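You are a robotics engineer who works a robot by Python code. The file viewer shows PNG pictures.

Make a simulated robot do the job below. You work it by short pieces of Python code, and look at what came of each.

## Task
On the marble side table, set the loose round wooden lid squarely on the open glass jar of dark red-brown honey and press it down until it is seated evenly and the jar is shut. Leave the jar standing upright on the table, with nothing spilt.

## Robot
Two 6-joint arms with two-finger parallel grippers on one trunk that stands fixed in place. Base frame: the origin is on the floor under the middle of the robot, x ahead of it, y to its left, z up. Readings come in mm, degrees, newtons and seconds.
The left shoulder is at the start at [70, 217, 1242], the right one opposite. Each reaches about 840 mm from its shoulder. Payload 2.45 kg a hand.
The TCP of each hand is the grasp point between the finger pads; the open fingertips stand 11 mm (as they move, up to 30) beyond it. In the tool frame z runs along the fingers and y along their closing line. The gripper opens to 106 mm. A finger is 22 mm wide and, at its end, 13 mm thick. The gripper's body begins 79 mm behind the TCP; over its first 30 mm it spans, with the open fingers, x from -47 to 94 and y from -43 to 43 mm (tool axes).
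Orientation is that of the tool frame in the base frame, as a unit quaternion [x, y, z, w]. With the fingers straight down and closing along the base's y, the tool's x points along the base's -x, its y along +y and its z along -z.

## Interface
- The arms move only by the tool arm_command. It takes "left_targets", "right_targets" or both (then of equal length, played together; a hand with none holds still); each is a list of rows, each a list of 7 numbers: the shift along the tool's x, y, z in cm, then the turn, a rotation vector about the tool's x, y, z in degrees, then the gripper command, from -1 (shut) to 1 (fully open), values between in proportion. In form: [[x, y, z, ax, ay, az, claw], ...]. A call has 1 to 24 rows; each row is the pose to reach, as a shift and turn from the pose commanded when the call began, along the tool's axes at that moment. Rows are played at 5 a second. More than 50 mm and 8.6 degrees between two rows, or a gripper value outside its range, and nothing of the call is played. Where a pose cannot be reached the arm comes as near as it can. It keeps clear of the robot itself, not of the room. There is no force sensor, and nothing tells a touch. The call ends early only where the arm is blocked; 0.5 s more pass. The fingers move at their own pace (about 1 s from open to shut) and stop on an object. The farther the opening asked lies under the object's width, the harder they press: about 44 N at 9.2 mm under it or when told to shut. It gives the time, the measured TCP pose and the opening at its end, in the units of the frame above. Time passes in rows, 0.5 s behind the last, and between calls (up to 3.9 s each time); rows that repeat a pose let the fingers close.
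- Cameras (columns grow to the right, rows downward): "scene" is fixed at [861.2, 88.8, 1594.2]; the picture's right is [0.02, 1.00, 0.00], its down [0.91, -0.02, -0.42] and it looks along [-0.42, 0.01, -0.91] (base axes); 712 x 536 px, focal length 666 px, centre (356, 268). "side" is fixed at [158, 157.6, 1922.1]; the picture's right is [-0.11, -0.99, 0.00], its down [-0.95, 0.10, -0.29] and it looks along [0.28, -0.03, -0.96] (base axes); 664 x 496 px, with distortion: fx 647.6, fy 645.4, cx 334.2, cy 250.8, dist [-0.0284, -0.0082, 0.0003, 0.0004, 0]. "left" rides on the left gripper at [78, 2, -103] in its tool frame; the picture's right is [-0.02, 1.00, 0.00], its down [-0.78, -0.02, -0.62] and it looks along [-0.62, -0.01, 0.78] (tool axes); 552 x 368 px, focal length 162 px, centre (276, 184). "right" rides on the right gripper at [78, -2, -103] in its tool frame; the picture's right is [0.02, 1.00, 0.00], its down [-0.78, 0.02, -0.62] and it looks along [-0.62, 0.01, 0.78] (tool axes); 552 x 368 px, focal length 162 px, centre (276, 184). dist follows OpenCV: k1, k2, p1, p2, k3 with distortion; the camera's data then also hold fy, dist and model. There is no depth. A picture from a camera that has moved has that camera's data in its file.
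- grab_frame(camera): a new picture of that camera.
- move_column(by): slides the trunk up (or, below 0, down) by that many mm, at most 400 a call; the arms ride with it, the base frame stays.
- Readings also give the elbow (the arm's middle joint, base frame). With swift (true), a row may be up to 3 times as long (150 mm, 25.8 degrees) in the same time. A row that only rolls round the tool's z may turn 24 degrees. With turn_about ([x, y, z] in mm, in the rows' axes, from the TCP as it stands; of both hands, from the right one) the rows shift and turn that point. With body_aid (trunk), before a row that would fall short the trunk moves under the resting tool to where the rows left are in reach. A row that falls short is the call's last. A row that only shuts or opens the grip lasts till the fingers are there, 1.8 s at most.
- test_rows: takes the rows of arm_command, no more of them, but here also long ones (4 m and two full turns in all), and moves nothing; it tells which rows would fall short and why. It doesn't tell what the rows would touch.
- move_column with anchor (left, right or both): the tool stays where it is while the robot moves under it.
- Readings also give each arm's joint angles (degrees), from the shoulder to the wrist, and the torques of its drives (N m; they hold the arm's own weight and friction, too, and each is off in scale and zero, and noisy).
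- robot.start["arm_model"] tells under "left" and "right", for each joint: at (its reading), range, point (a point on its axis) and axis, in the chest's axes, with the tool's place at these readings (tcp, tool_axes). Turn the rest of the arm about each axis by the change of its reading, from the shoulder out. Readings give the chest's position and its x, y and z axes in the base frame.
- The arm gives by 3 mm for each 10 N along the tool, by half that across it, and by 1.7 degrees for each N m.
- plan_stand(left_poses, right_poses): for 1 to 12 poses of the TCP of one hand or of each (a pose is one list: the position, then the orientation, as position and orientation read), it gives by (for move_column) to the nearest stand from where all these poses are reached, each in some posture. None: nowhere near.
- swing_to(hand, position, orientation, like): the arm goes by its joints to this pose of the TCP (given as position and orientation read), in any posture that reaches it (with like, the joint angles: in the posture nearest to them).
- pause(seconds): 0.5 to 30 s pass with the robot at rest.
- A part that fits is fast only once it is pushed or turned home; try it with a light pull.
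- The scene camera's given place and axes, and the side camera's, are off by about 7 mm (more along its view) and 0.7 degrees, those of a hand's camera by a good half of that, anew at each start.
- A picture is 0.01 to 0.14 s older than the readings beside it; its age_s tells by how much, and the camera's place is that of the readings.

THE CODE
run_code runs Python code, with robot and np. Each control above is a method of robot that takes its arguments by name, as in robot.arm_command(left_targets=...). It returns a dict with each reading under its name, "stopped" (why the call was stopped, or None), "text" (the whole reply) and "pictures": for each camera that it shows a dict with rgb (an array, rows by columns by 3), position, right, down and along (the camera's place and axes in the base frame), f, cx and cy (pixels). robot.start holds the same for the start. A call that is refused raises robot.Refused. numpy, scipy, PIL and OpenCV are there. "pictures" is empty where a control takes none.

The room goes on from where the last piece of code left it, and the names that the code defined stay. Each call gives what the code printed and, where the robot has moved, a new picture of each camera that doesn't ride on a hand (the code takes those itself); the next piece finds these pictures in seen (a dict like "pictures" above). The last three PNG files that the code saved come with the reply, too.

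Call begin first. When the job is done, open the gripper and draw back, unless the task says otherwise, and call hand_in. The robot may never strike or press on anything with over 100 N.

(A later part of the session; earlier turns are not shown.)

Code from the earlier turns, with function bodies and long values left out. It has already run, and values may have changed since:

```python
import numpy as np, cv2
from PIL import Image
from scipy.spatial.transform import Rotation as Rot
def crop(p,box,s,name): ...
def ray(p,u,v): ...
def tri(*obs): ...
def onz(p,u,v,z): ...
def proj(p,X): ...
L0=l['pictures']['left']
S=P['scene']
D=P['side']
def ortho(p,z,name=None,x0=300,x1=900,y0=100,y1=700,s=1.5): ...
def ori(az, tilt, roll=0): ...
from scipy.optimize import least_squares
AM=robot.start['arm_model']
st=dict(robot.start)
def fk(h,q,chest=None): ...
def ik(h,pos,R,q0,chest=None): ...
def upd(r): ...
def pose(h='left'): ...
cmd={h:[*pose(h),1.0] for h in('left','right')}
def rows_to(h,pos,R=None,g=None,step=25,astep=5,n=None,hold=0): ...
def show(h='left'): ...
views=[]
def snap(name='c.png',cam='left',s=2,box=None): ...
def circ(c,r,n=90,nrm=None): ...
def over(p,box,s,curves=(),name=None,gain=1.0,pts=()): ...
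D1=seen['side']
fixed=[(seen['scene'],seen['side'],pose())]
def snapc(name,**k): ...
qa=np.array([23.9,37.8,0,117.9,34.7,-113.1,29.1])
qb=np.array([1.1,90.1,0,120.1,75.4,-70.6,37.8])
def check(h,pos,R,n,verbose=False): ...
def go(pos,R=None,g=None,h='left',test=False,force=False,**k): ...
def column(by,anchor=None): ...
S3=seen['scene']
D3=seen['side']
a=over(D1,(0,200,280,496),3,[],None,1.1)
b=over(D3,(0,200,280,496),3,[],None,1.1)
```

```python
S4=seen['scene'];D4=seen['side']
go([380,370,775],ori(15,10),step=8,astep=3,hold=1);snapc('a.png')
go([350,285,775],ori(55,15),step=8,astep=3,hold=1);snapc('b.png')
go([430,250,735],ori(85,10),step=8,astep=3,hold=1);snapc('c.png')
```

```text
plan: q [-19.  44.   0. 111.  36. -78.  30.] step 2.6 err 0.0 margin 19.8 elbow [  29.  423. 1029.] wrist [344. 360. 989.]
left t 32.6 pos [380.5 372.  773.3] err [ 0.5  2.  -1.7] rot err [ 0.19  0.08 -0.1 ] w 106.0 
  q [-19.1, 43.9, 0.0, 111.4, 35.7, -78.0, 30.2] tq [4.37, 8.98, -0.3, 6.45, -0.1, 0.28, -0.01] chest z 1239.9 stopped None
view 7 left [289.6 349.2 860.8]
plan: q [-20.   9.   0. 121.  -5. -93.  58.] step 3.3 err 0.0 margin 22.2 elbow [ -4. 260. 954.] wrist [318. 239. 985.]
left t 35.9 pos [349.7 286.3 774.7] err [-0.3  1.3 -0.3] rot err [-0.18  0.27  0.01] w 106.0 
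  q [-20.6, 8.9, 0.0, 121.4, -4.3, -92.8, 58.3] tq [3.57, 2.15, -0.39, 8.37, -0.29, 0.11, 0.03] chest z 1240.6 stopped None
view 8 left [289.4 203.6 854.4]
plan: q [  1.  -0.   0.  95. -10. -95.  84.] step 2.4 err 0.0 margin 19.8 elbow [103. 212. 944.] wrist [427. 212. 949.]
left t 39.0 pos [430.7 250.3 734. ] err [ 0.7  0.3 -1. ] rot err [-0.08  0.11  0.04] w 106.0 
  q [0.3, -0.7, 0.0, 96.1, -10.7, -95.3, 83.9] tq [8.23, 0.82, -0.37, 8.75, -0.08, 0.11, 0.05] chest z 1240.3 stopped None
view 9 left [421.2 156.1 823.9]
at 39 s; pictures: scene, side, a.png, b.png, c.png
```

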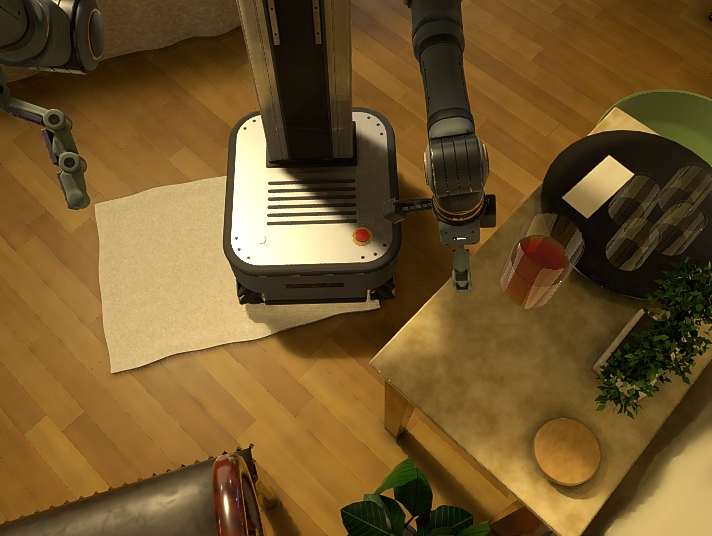

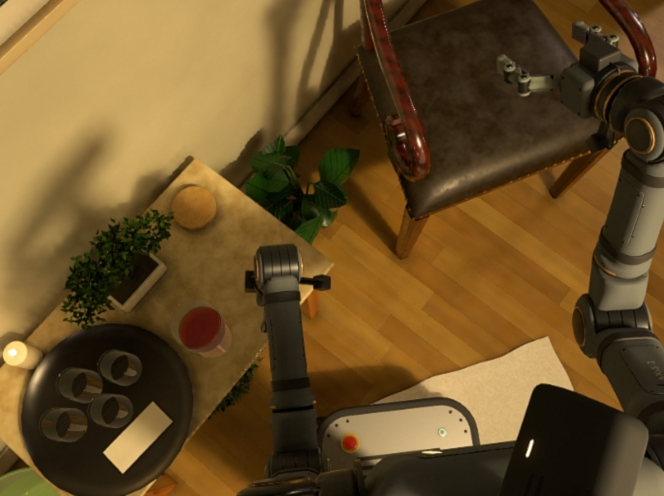

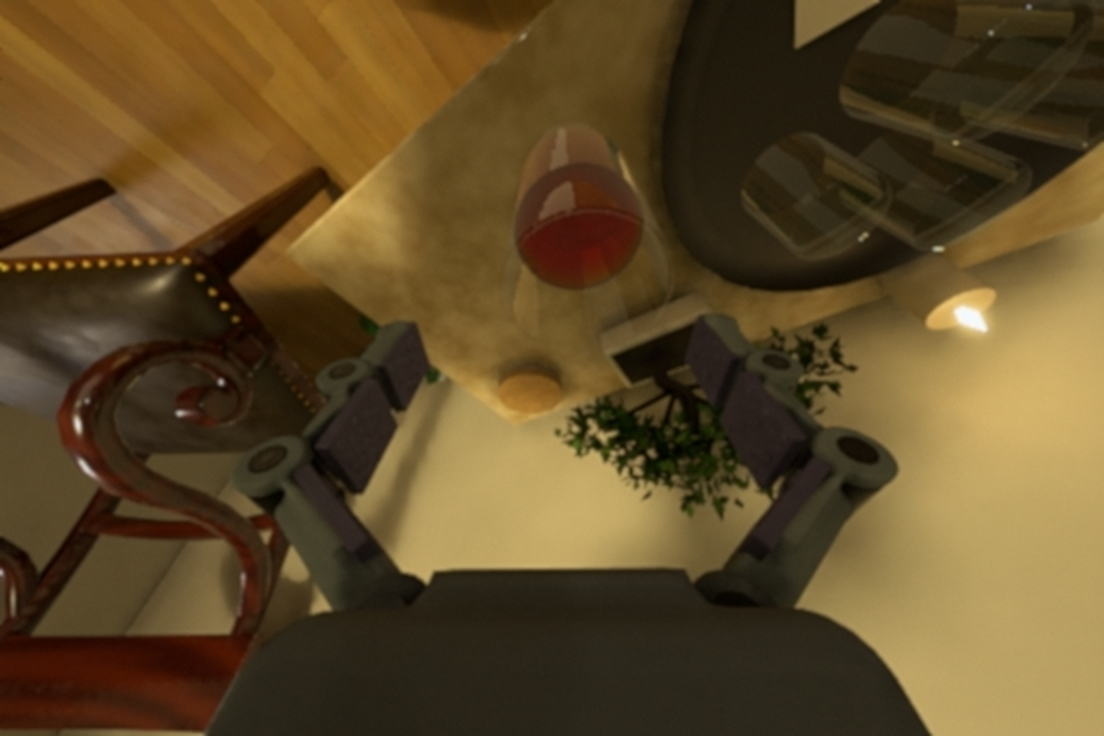

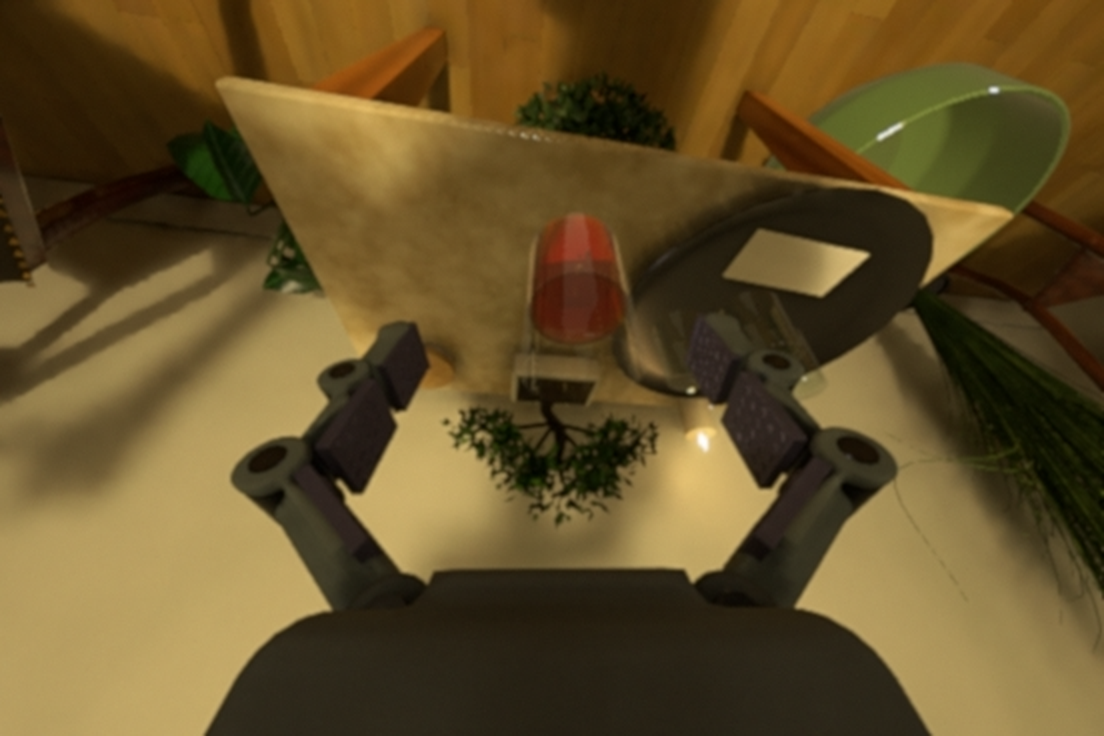

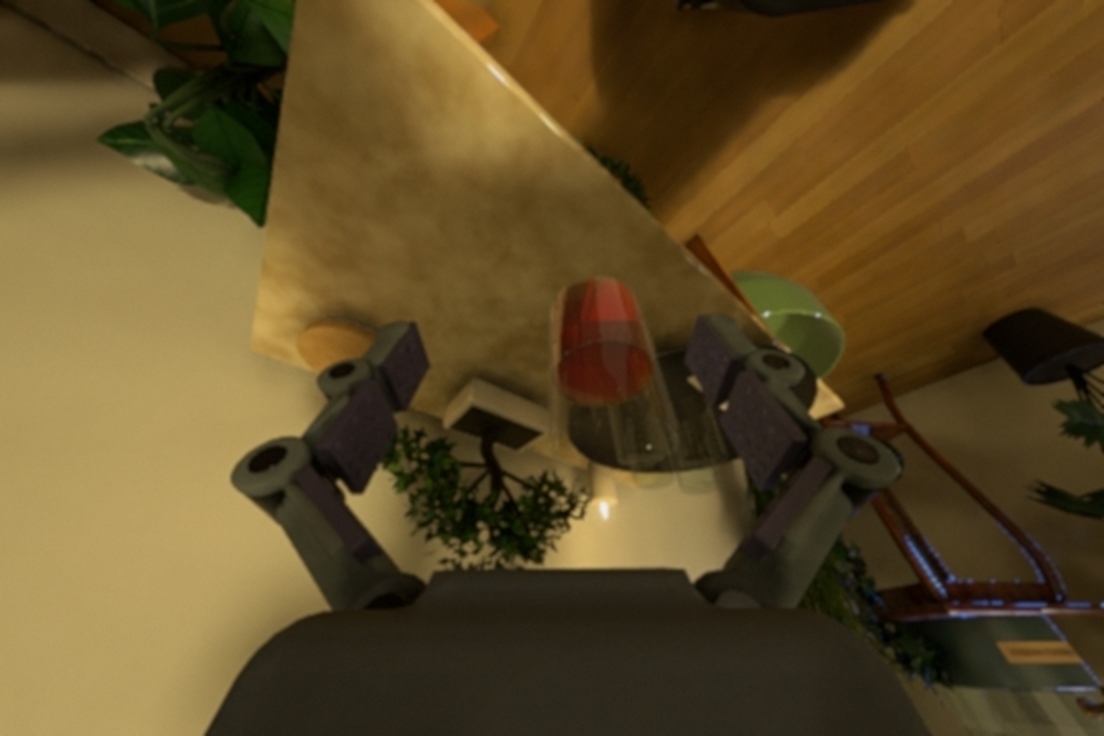

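```python
S5=seen['scene'];D5=seen['side']
go([560,260,735],ori(50,22),step=8,astep=3,hold=1);snapc('a.png')
column(-130);snapc(None)
column(-130,'left')
go([640,330,610],ori(50,24),step=8,astep=3,hold=1,test=True)
```

```text
plan: q [ 17.  -2.   0.  73. -20. -76.  53.] step 2.0 err 0.0 margin 20.4 elbow [185. 203. 965.] wrist [508. 198. 936.]
left t 43.0 pos [559.3 260.7 735.5] err [-0.7  0.7  0.5] rot err [-0.01  0.12  0.01] w 106.0 
  q [16.4, -2.5, 0.0, 74.1, -19.7, -76.6, 52.7] tq [12.65, 0.64, -0.26, 8.99, -0.37, 0.37, 0.0] chest z 1240.4 stopped None
view 10 left [487.3 176.1 801.2]
column -128.9000000000001 None
left t 45.2 pos [559.1 261.3 604.9] err [-0.9  1.3 -0.1] rot err [-0.   -0.12 -0.13] w 106.0 
  q [16.4, -2.5, 0.0, 74.1, -19.7, -76.6, 52.7] tq [13.47, -0.12, -0.58, 8.68, -0.36, 0.4, 0.06] chest z 1111.5 stopped None
view 11 left [487.6 176.3 671.6]
column -131.0 None
left t 47.8 pos [558.7 261.  604.5] err [-1.3  1.  -0.5] rot err [-0.05 -0.02 -0.12] w 106.0 
  q [19.3, -3.4, 0.0, 93.5, -20.3, -97.5, 45.4] tq [13.58, -0.42, -0.52, 8.48, -0.36, 0.28, 0.01] chest z 980.5 stopped None
plan: q [ 35.   6.   0.  69. -12. -88.  46.] step 2.0 err 0.0 margin 18.2 elbow [264. 247. 757.] wrist [583. 262. 808.]
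15 True every row is in reach
at 48 s; pictures: scene, side, a.png
```

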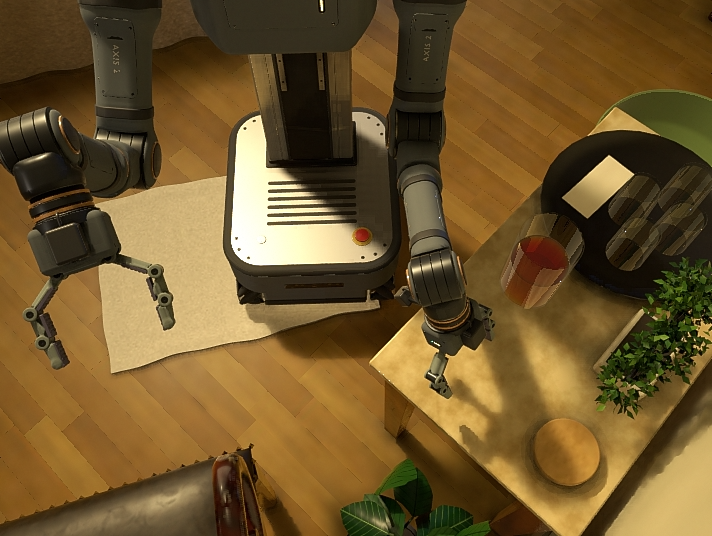

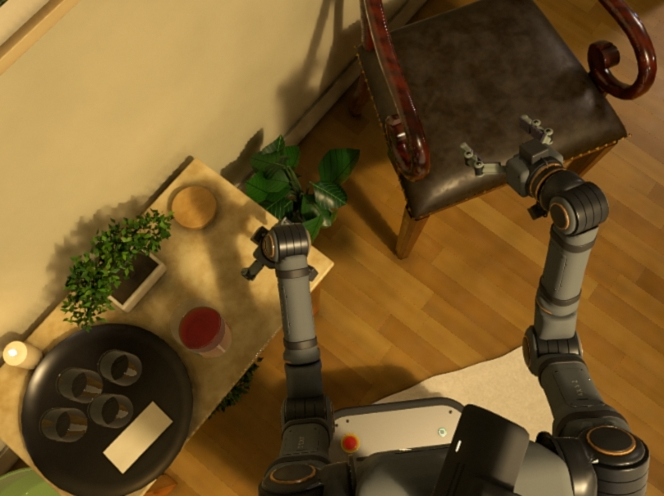

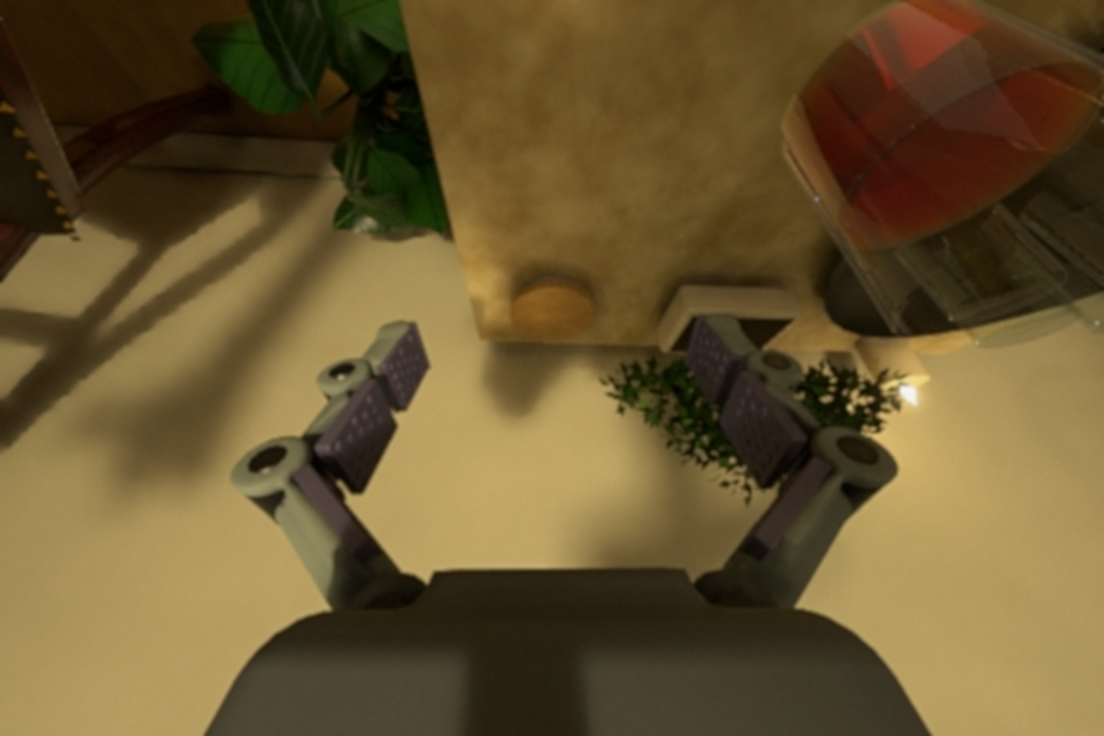

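```python
crop(views[11],(0,0,552,368),2,'a.png')
go([640,335,610],ori(50,24),step=8,astep=3,hold=1);snapc('b.png')
go([650,345,575],ori(50,45),step=8,astep=3,hold=1);snapc('c.png')
```

```text
plan: q [ 35.   7.   0.  69. -12. -88.  46.] step 2.1 err 0.0 margin 18.1 elbow [264. 250. 757.] wrist [583. 267. 808.]
left t 51.1 pos [640.5 334.8 610.8] err [ 0.5 -0.2  0.8] rot err [-0.17  0.11  0.03] w 106.0 
  q [34.8, 6.8, 0.0, 70.2, -11.6, -88.5, 45.6] tq [16.05, 3.16, -0.34, 9.22, -0.3, 0.42, -0.03] chest z 980.5 stopped None
view 12 left [566.7 249.6 674.2]
plan: q [ 26.   2.   0.  69. -34. -67.  55.] step 3.2 err 0.0 margin 24.5 elbow [228. 224. 727.] wrist [551. 227. 728.]
left t 53.3 pos [650.2 347.2 575. ] err [0.2 2.2 0. ] rot err [ 0.03  0.15 -0.14] w 106.0 
  q [25.5, 1.6, 0.0, 70.6, -34.1, -67.4, 54.7] tq [15.09, 2.22, -0.56, 9.69, -0.72, 0.62, 0.04] chest z 980.5 stopped None
view 13 left [565.7 250.1 593.1]
at 53 s; pictures: scene, side, a.png, b.png, c.png
```

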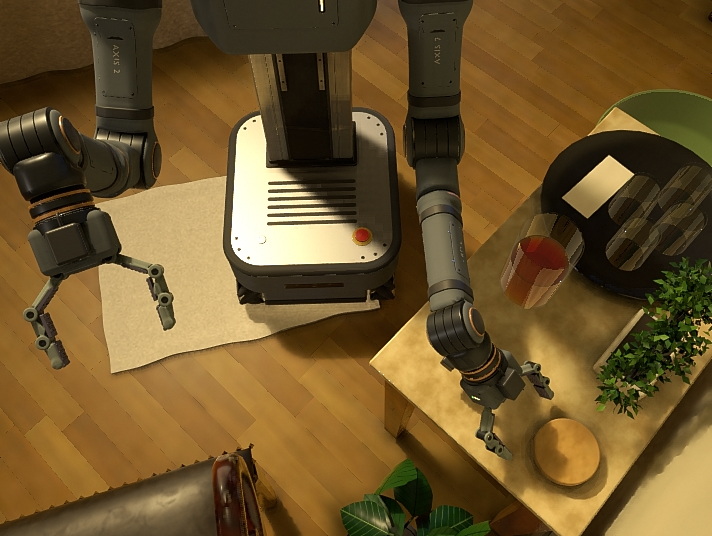

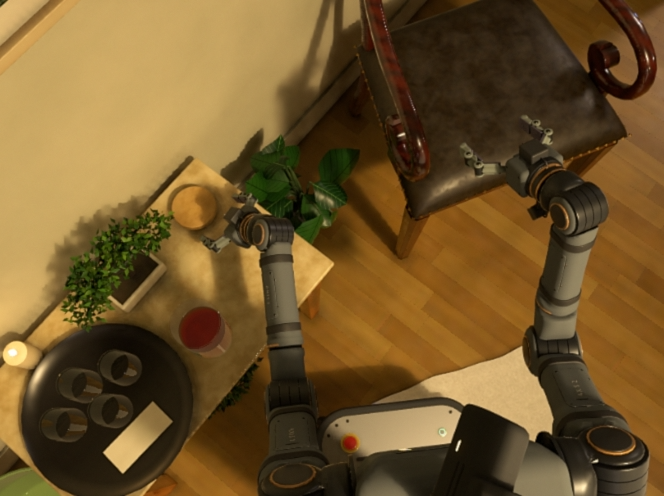

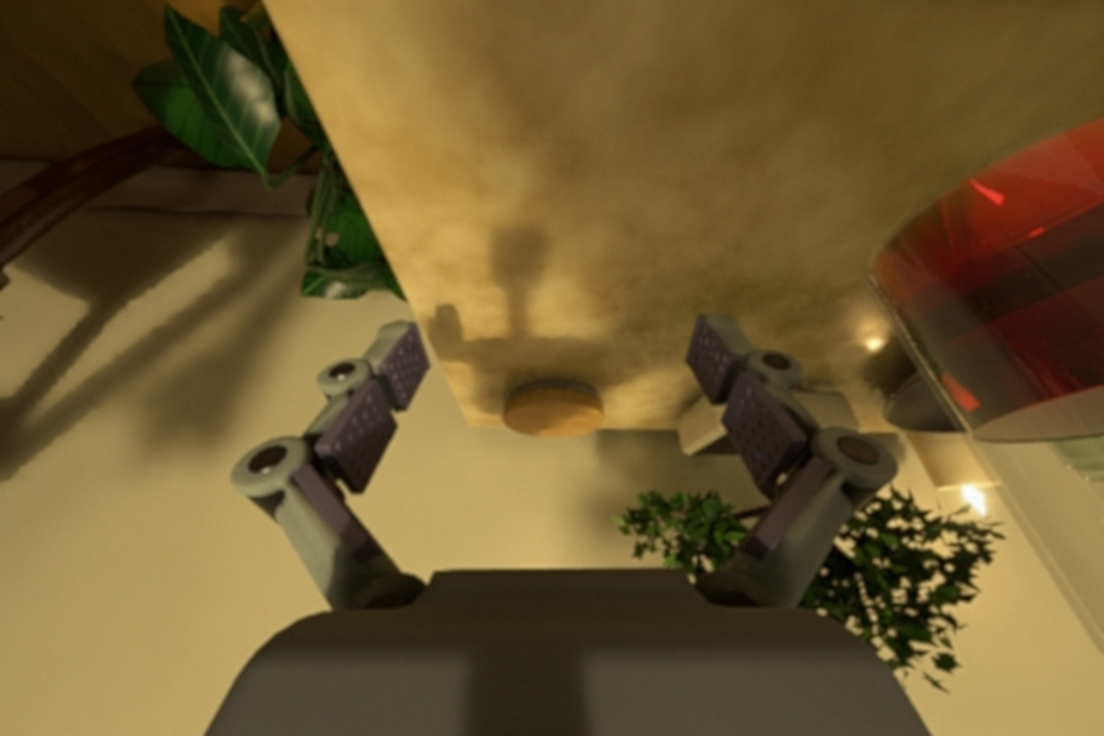

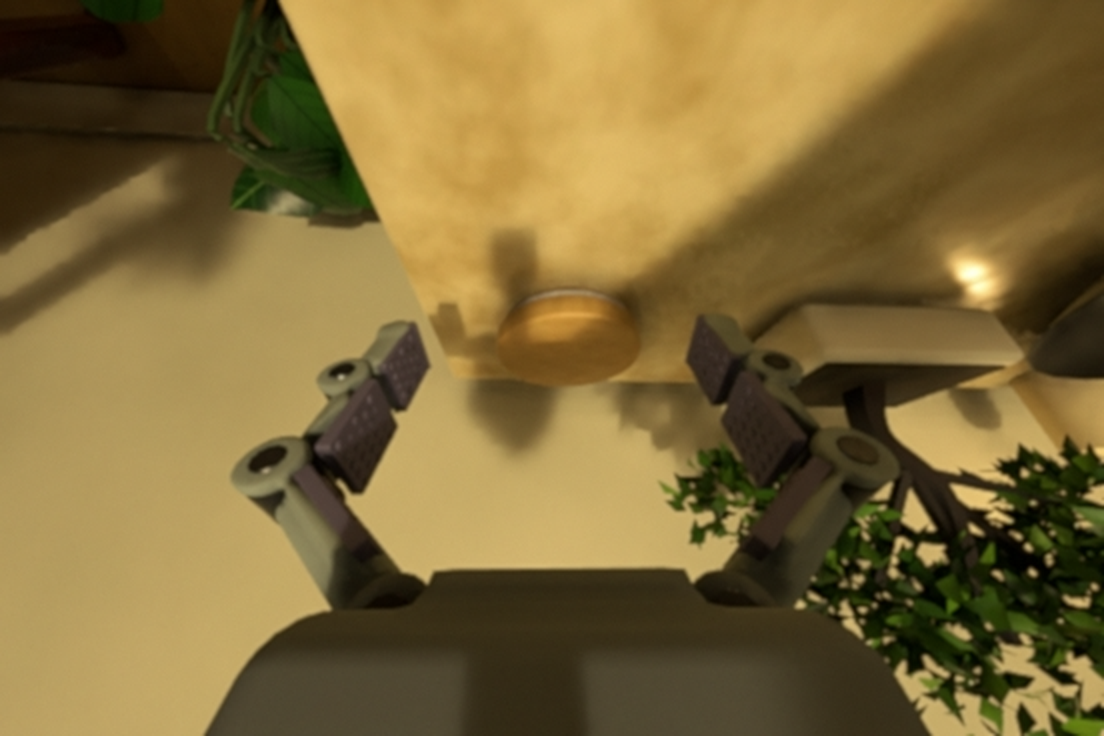

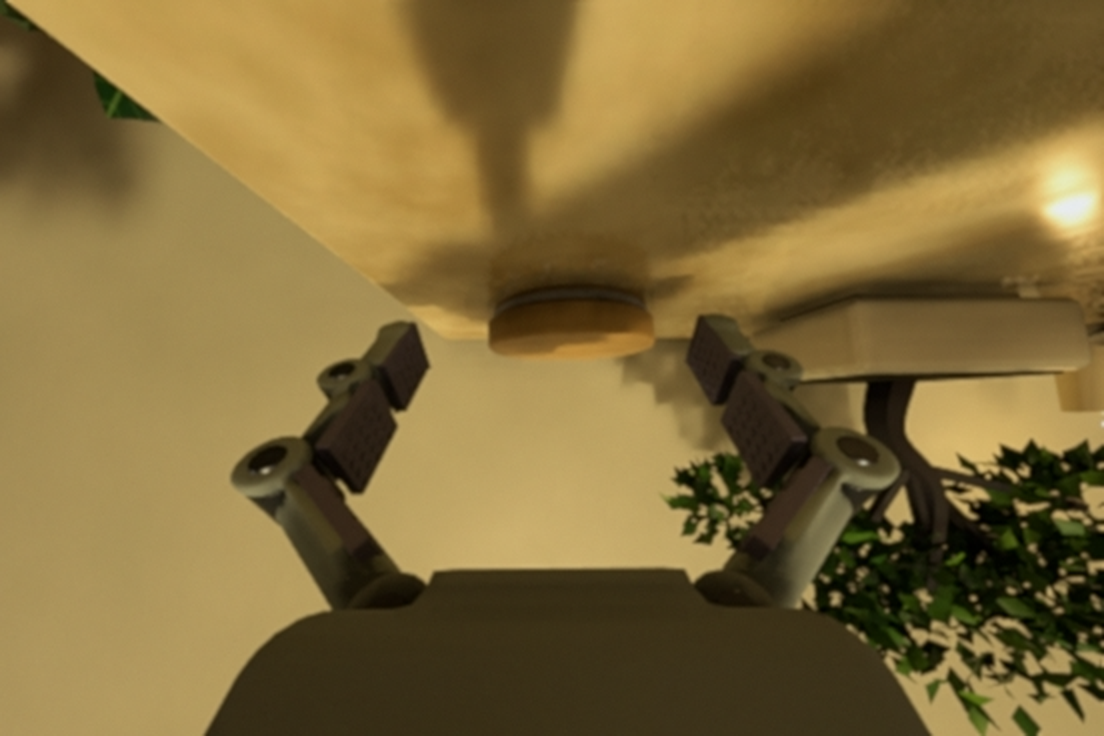

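```python
over(views[13],(235,130,335,190),12,[],'a.png',1.5)
over(views[12],(235,135,335,200),12,[],'b.png',1.2)
X=tri((views[13],333,249),(views[12],330,243),(views[11],308,260))
print('leaf',X)
print('lid',tri((views[12],285,173),(views[4],285,128.5),(views[10],277,156),(views[3],278,134)))
```

```text
leaf (array([647.6, 441.3, 648.1]), [np.float64(2.2), np.float64(2.8), np.float64(1.0)])
lid (array([690.3, 413. , 547.6]), [np.float64(0.2), np.float64(1.2), np.float64(2.7), np.float64(1.3)])
at 53 s; pictures: a.png, b.png
```

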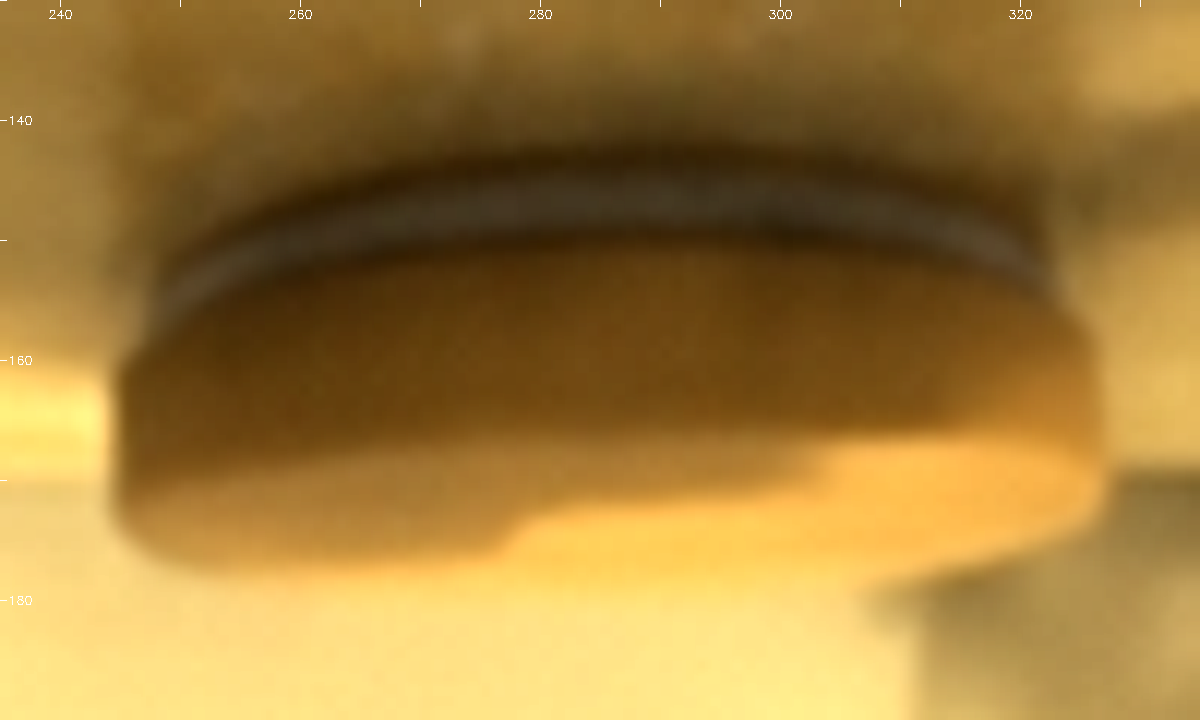

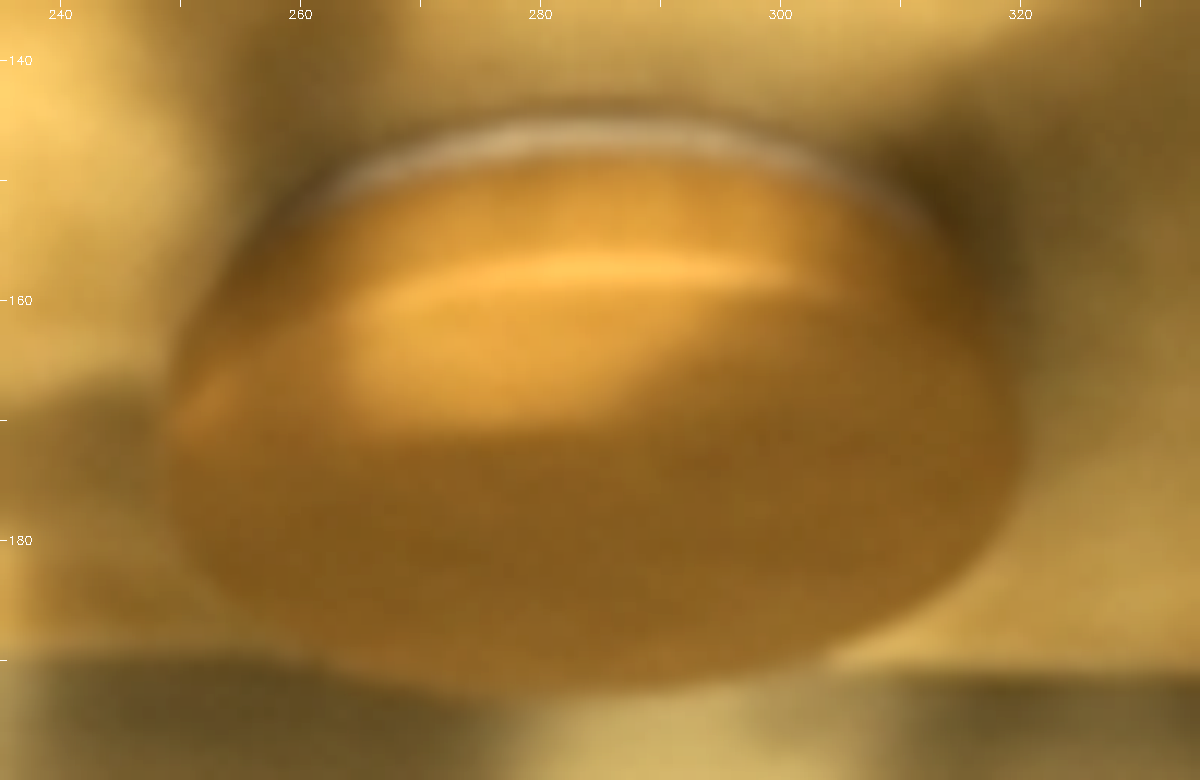

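```python
from scipy.ndimage import map_coordinates, gaussian_filter
def corr(p,dt,dr,vt=None,vr=None):
    M=np.c_[p['right'],p['down'],p['along']];M=Rot.from_matrix(M).as_matrix()
    pos=np.array(p['position'])+M@dt;M=M@Rot.from_rotvec(np.radians(dr)).as_matrix()
    if vt is not None:
        Q=Rot.from_rotvec(np.radians(vr)).as_matrix();c=p['tcp'][0];pos=c+Q@(pos-c)+vt;M=Q@M
    q=dict(p);q.update(position=pos,right=M[:,0],down=M[:,1],along=M[:,2]);return q
L0['tcp']=(np.array(robot.start['left_position']),Rot.from_quat(robot.start['left_orientation']))
HV={'L0':L0,**{i:views[i] for i in range(1,14)}}
# point observations (hand-picked) for a first fit
nap={}
sheet=[]
for k,box in (('S',(550,145,650,225)),('D',(90,390,190,480))):
    sheet.append(cv2.resize(over(S5 if k=='S' else D5,box,7,[]),(700,600)))
print(tri((S5,562,197.5),(D5,153,402)),tri((S5,587,218.5),(D5,104,452)))
for a in ((562,197.5),(587,218.5),(634.5,174),(609,154.5)): print(onz(S5,*a,545))
for a in ((153,402),(104,452.5),(123,474),(173,422)): print(onz(D5,*a,545))
print('honey new',tri((S5,542,261),(D5,201,328),(views[7],290,113),(views[8],290,152),(views[6],307,112)))
ims=[over(views[i],(0,0,552,368),1,[]) for i in (5,6,7,8,9,10)]
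Image.fromarray(np.vstack([np.hstack(ims[:3]),np.hstack(ims[3:])])).save('a.png')
```

```text
(array([272.2, 486. , 593.5]), [np.float64(24.2), np.float64(24.2)]) (array([189.4, 638.5, 369.2]), [np.float64(46.5), np.float64(46.5)])
[243.86 478.63 545.  ]
[288.44 516.92 545.  ]
[196.49 620.92 545.  ]
[152.3  581.43 545.  ]
[280.72 523.66 545.  ]
[189.71 627.3  545.  ]
[143.61 589.39 545.  ]
[235.71 483.79 545.  ]
honey new (array([401.1, 403. , 605.6]), [np.float64(2.3), np.float64(12.8), np.float64(3.0), np.float64(3.5), np.float64(6.8)])
at 53 s; pictures: a.png
```

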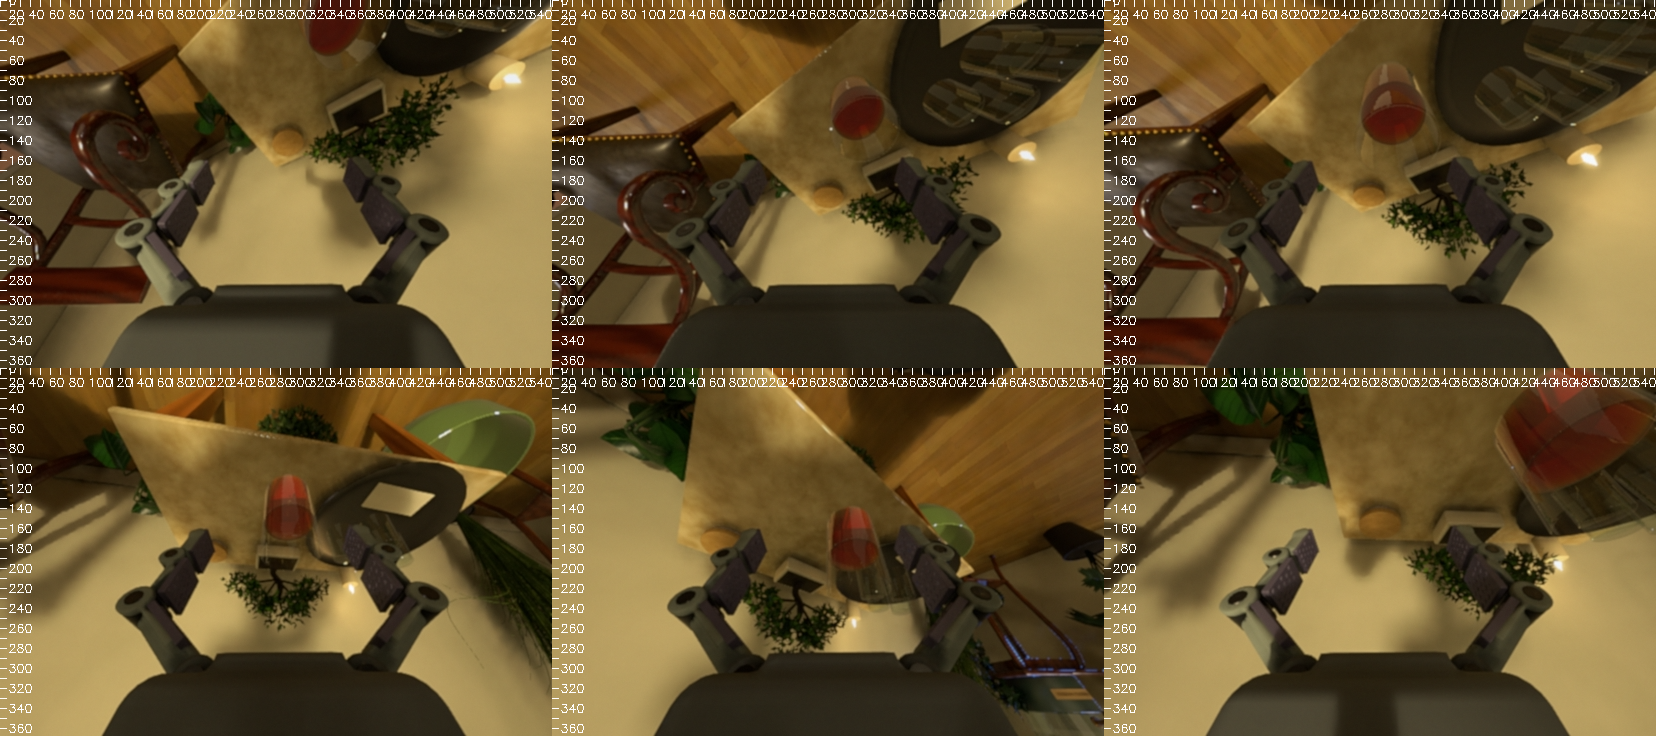

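```python
PTS={'C1':{'L0':(165,158),2:(97.5,56),3:(69.5,23.5),6:(176,128.5),7:(144,125.5),8:(108.5,40),'S':(370,363),'D':(333,264)},
'C2':{'L0':(269,220),1:(270,160),2:(275,164),3:(271.5,166),4:(271.5,162.5),6:(267.5,215.5),7:(258.5,212),9:(126,175),10:(240,169),11:(234.5,212.5),12:(227.5,188),13:(221,169.5),'D':(195.6,158.4)},
'N1':{'S':(562,197.5),'D':(173,422),8:(379,114.5)},
'N2':{'S':(587,218.5),'D':(153,402),8:(362,138),6:(389.5,47.5),7:(398,24),'L0':(315,34.5)},
'N3':{'S':(634.5,174),'D':(104,452.5),8:(410,148)},
'N4':{'S':(609,154.5),'D':(123,474),8:(434.5,127)},
'leaf':{13:(333,249),12:(330,243),11:(308,260),10:(300,190),'S':(595.5,411),'D':(174.5,213)}}
del PTS['leaf']
G={'hand':np.zeros(6),'S':np.zeros(6),'D':np.zeros(6)}
for k in HV: G['v',k]=np.zeros(6)
for n,o in PTS.items(): G[n]=tri(*[({'S':S5,'D':D5,**HV}[k],*uv) for k,uv in o.items()])[0]
G['lid']=np.array([692,413,550,50.,16]);G['honey']=np.array([400,398,615,45.]);G['honey0']=np.array([497,420,0,0.])[:2]
IM={'S':S5,'D':D5,'S0':S,'D0':D}
def cam(G,k):
    if k in IM: g=G[k[0]];return corr(IM[k],g[:3],g[3:])
    g=G['hand'];v=G['v',k];return corr(HV[k],g[:3],g[3:],v[:3],v[3:])
def curve(G,name,t):
    if name in('lidtop','lidbot'):
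        c=G['lid'];z=c[2]-(0.6 if name=='lidtop' else c[4]);return np.c_[c[0]+c[3]*np.cos(t),c[1]+c[3]*np.sin(t),z+0*t]
    if name in('honey','honey0'):
        c=G['honey'];xy=G[name][:2];return np.c_[xy[0]+c[3]*np.cos(t),xy[1]+c[3]*np.sin(t),c[2]+0*t]
    a,b=name;return G[a]+np.outer(t,G[b]-G[a])
EDG=[];PW=1.0
def resid(G):
    cs={k:cam(G,k) for k in [*IM,*HV]};r=[]
    for n,o in PTS.items():
        for k,uv in o.items(): r.append((proj(cs[k],G[n])[0]-uv)/PW)
    for k,name,t,uv,nn,w in EDG: r.append(((proj(cs[k],curve(G,name,t))-uv)*nn).sum(1)*w)
    r.append(G['hand']/[3,3,3,.35,.35,.35]);r+= [G[k]/[5,5,9,.6,.6,.6] for k in 'SD']
    r+=[G['v',k]/[.8,.8,.8,.12,.12,.12] for k in HV]
    r.append([(G['C1'][2]-G['C2'][2])/.3,(G['lid'][2]-G['C1'][2]-25)/4,(G['lid'][4]-16)/2])
    r.append((G['lid'][:4]-[692,413,550,50])/50);r.append((G['honey']-[400,398,615,45])/50);r.append((G['honey0']-[497,420])/50)
    for f in EXTRA: r.append(f(G,cs))
    return np.concatenate([np.ravel(x) for x in r])
EXTRA=[]
def solve(G,nfev=8):
    ks=list(G);sz=np.cumsum([0]+[len(G[k]) for k in ks])
    un=lambda x:{k:x[sz[i]:sz[i+1]] for i,k in enumerate(ks)}
    s=least_squares(lambda x:resid(un(x)),np.concatenate([G[k] for k in ks]),loss='soft_l1',f_scale=1.5,max_nfev=nfev,x_scale='jac')
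    try: sd=un(np.sqrt(np.diag(np.linalg.inv(s.jac.T@s.jac))))
    except Exception: sd=None
    return un(s.x),sd
G,sd=solve(G)
for k in G:
    if k[0]!='v': print(k,G[k],sd[k])
print(resid(G)[:80].round(1))
```

```text
hand [-0.23 -0.2   3.37 -0.11 -0.08  0.1 ] [2.22 2.58 2.26 0.24 0.22 0.25]
S [-0.65 -3.76 -3.72  0.24 -0.01  0.12] [4.67 5.34 7.75 0.28 0.25 0.38]
D [ 1.66  2.89 -5.24 -0.13  0.06 -0.12] [4.9  5.19 7.57 0.22 0.21 0.28]
C1 [534.51 112.28 529.08] [1.72 2.11 3.74]
C2 [830.34 407.87 528.03] [2.79 2.65 3.66]
N1 [227.43 485.14 533.54] [2.89 3.63 5.94]
N2 [272.19 526.95 531.68] [2.41 2.97 5.4 ]
N3 [181.32 628.15 537.54] [3.33 4.32 6.04]
N4 [134.45 589.17 536.77] [3.54 4.24 6.12]
lid [692.   413.   553.58  50.    16.  ] [50.   50.    5.46 50.    2.  ]
honey [400. 398. 615.  45.] [50. 50. 50. 50.]
honey0 [497. 420.] [50. 50.]
[-0.3 -0.2  1.3 -0.4  0.6 -0.8 -0.6  0.9 -1.1  0.4  0.3  0.4 -3.6 -0.2  1.4 -0.2 -0.3  0.   0.7 -0.  -0.6  0.1  1.4  0.3 -0.7  0.9 -0.4  0.7 -0.9  0.2  0.2
 -0.5 -0.3  1.5  0.2 -0.4  0.7  0.1  1.6 -1.7  0.6 -1.4 -0.   0.2 -0.4  0.4 -0.4  0.   1.2  0.2 -0.8  0.8 -1.2 -0.3 -0.2 -0.  -0.2 -0.6  0.1 -0.6 -0.1 -0.2
 -0.1 -0.  -0.4 -0.   0.1 -0.7  0.4  0.2 -0.9  0.2 -0.1 -0.1  1.1 -0.3 -0.2  0.3 -0.1 -0.8]
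at 53 s; pictures: none, as the robot has not moved
```

```python
mask=np.zeros((368,552),np.uint8)
cv2.fillPoly(mask,[np.array([(186,160),(210,156),(219,183),(203,212),(186,250),(212,280),(345,280),(378,246),(356,210),(338,178),(346,152),(372,154),(405,175),(412,208),(455,222),(450,250),(405,300),(475,368),(95,368),(155,300),(110,240),(115,218),(148,212),(154,178),(178,174)])],1)
def findedges(p,X,X2,k,usemask=True,thr=3.0):
    uv=proj(p,X);tg=proj(p,X2)-uv;tg/=np.linalg.norm(tg,axis=1)[:,None];nn=np.c_[tg[:,1],-tg[:,0]]
    if 'sm' not in p['cache']: p['cache']['sm']=np.stack([gaussian_filter(np.sqrt(p['rgb'][...,c].astype(float))*16,.5) for c in range(3)])
    im=p['cache']['sm'];s=np.arange(-k-.5,k+.51,.125);out=uv.copy();ok=np.zeros(len(uv),bool);H,W=im.shape[1:]
    dep=(X-p['position'])@p['along']
    for i in range(len(uv)):
        if dep[i]<30 or not(k+3<uv[i,0]<W-k-3 and k+3<uv[i,1]<H-k-3): continue
        if usemask and mask[int(uv[i,1]),int(uv[i,0])]: continue
        pr=0
        for o in(-1,0,1):
            q=uv[i]+o*tg[i]*.7+np.outer(s,nn[i])-.5
            pr=pr+np.stack([map_coordinates(im[c],[q[:,1],q[:,0]],order=1) for c in range(3)])/3
        g=np.linalg.norm(pr[:,8:]-pr[:,:-8],axis=0);ss=s[4:-4];g=gaussian_filter(g,2);j=g.argmax()
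        if 0<j<len(g)-1 and g[j]>thr: out[i]=uv[i]+ss[j]*nn[i];ok[i]=True
    return out,nn,ok
for p in [*IM.values(),*HV.values()]: p['cache']={}
def collect(G,k):
    E=[]
    def add(v,name,t,w=1.0):
        p=cam(G,v);uv,nn,ok=findedges(p,curve(G,name,t),curve(G,name,t+1e-3),k,usemask=v in HV)
        if ok.sum()>2: E.append((v,name,t[ok],uv[ok],nn[ok],w*min(1,np.sqrt(12/ok.sum()))/.45))
    for v in ['S','D','L0',1,2,3,4,5,6,7,9,10,11,12,13]:
        c=cam(G,v)['position'];a=np.arctan2(G['lid'][1]-c[1],G['lid'][0]-c[0])
        add(v,'lidtop',a+np.radians(np.linspace(-100,100,28)))
        if v in(13,12,11): add(v,'lidbot',a+np.pi+np.radians(np.linspace(-55,55,12)),.6)
        if v==13: add(v,'lidtop',a+np.pi+np.radians(np.linspace(-55,55,12)),.3)
    for v in ['S','D',2,5,6,7,8,9,10,11]:
        c=cam(G,v)['position'];a=np.arctan2(G['honey'][1]-c[1],G['honey'][0]-c[0])
        add(v,'honey',a+np.radians(np.linspace(-110,110,36)))
    for v in ['S0','D0','L0',1]:
        c=cam(G,v)['position'];a=np.arctan2(G['honey0'][1]-c[1],G['honey0'][0]-c[0])
        add(v,'honey0',a+np.radians(np.linspace(-110,110,36)))
    for v in ['S','D','L0',6,7,8]:
        for e in(('N1','N2'),('N2','N3'),('N3','N4'),('N4','N1')): add(v,e,np.linspace(.08,.92,8))
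    for v in ['S','D',*HV]: add(v,('C1','C2'),np.linspace(.04,.96,24),.7)
    return E
def sheet(G,vs,cen,rad,curves,name,edges=True,sz=400,cols=4):
    ims=[]
    for v in vs:
        p=cam(G,v) if not isinstance(v,dict) else v;c=proj(p,cen)[0];h=int(rad*p['f']/((cen-p['position'])@p['along']))+2
        box=(int(c[0])-h,int(c[1])-h,int(c[0])+h,int(c[1])+h);s=max(1,int(np.ceil(sz/2/h)))
        im=over(p,box,s,curves,None,1.25)
        if edges:
            for e in EDG:
                if e[0]==v:
                    for u in (e[3]-box[:2])*s: cv2.circle(im,(int(u[0]),int(u[1])),1,(255,0,0),-1)
        im=cv2.resize(im,(sz,sz),interpolation=cv2.INTER_AREA);cv2.putText(im,str(v) if not isinstance(v,dict) else '',(5,sz-8),0,.7,(255,255,0),2);ims.append(im)
    while len(ims)%cols: ims.append(ims[0]*0)
    Image.fromarray(np.vstack([np.hstack(ims[i:i+cols]) for i in range(0,len(ims),cols)])).save(name)
PW=2.0
T=np.linspace(0,2*np.pi,50)
import time;t0=time.time()
for k in (6,4,2.5):
    EDG=collect(G,k);G,sd=solve(G,6)
print(time.time()-t0)
for k in G:
    if k[0]!='v': print(k,G[k],sd[k])
sheet(G,['S','D','L0',1,2,3,4,7,10,11,12,13],G['lid'][:3],70,[curve(G,'lidtop',T),curve(G,'lidbot',T)],'a.png')
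sheet(G,['S','D',5,6,7,8,9,10],G['honey'][:3],100,[curve(G,'honey',T)],'b.png')
```

```text
23.311288356781006
hand [-1.14 -0.51  2.92 -0.18 -0.12  0.05] [1.08 1.95 1.31 0.1  0.12 0.12]
S [-11.99   7.42 -11.86   0.73   0.32  -0.12] [4.05 3.86 3.34 0.18 0.21 0.15]
D [-1.53 -1.41 -9.29 -0.34  0.3  -0.16] [4.08 3.88 3.64 0.16 0.17 0.15]
C1 [537.06 109.56 532.48] [1.3  1.42 2.34]
C2 [825.52 403.41 532.61] [2.18 2.11 2.33]
N1 [226.62 482.24 534.99] [1.56 1.38 2.91]
N2 [274.35 522.72 537.27] [1.45 1.33 2.79]
N3 [179.97 628.84 540.57] [1.84 1.73 2.97]
N4 [131.56 588.97 537.36] [1.95 1.75 3.11]
lid [692.9  411.96 558.01  50.37  18.58] [0.87 1.03 2.2  0.23 0.47]
honey [399.05 395.65 625.47  46.72] [1.07 0.96 2.29 0.17]
honey0 [496.45 418.2 ] [0.96 0.95]
at 53 s; pictures: a.png, b.png
```

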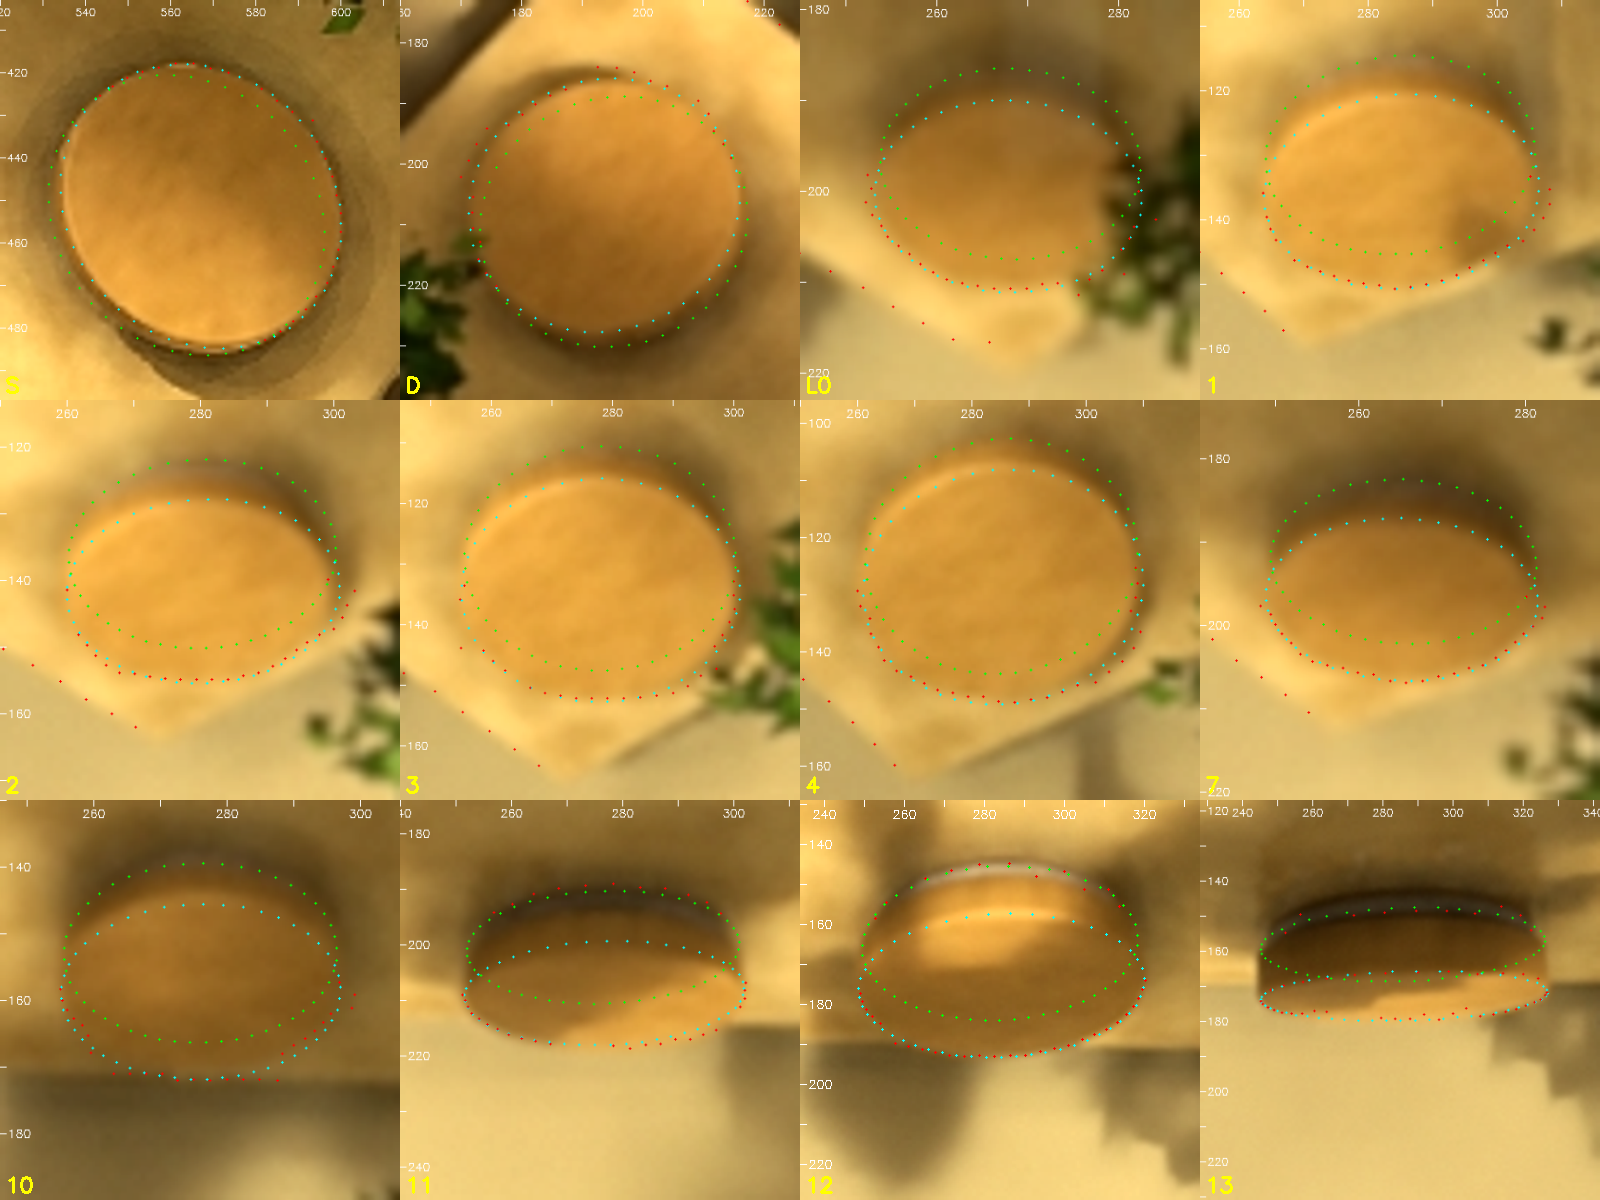

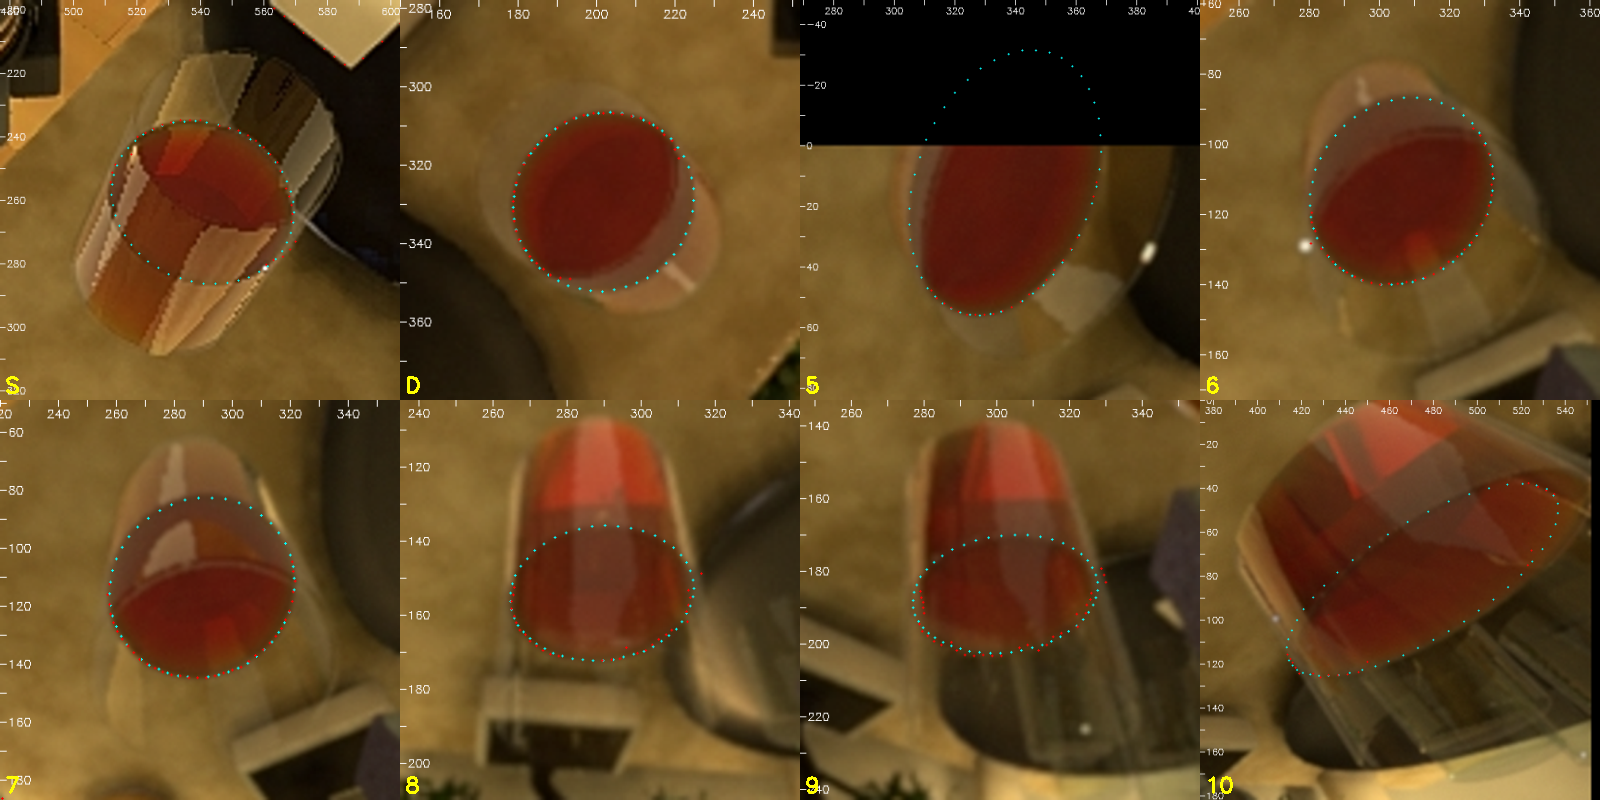

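```python
def toolpts(p,X): return p['tcp'][0]+p['tcp'][1].apply(X)
def seg(a,b,n=12): return np.linspace(a,b,n)
def handcam(p): return corr(p,G['hand'][:3],G['hand'][3:])
def pads(w=106,tip=11):
    return [np.vstack([seg([11,s*w/2,tip],[-11,s*w/2,tip]),seg([11,s*w/2,tip],[11,s*w/2,-40]),seg([-11,s*w/2,tip],[-11,s*w/2,-40])]) for s in(-1,1)]
p=handcam(views[12])
a=over(p,(170,150,230,255),8,[toolpts(p,x) for x in pads()],None,1.6);b=over(p,(330,150,390,255),8,[toolpts(p,x) for x in pads()],None,1.6)
Image.fromarray(np.hstack([a,b])).save('a.png')
h=G['honey'];h0=G['honey0']
over(cam(G,1),(290,30,440,160),7,[circ([*h0,z],48.5) for z in (690,700,710)],'b.png',1.3)
sheet(G,['S',2,5,7,10,6],np.array([*h[:2],695]),70,[circ([*h[:2],z],48.5,40) for z in (700,)],'c.png',edges=False,sz=560,cols=3)
```

```text
at 53 s; pictures: a.png, b.png, c.png
```

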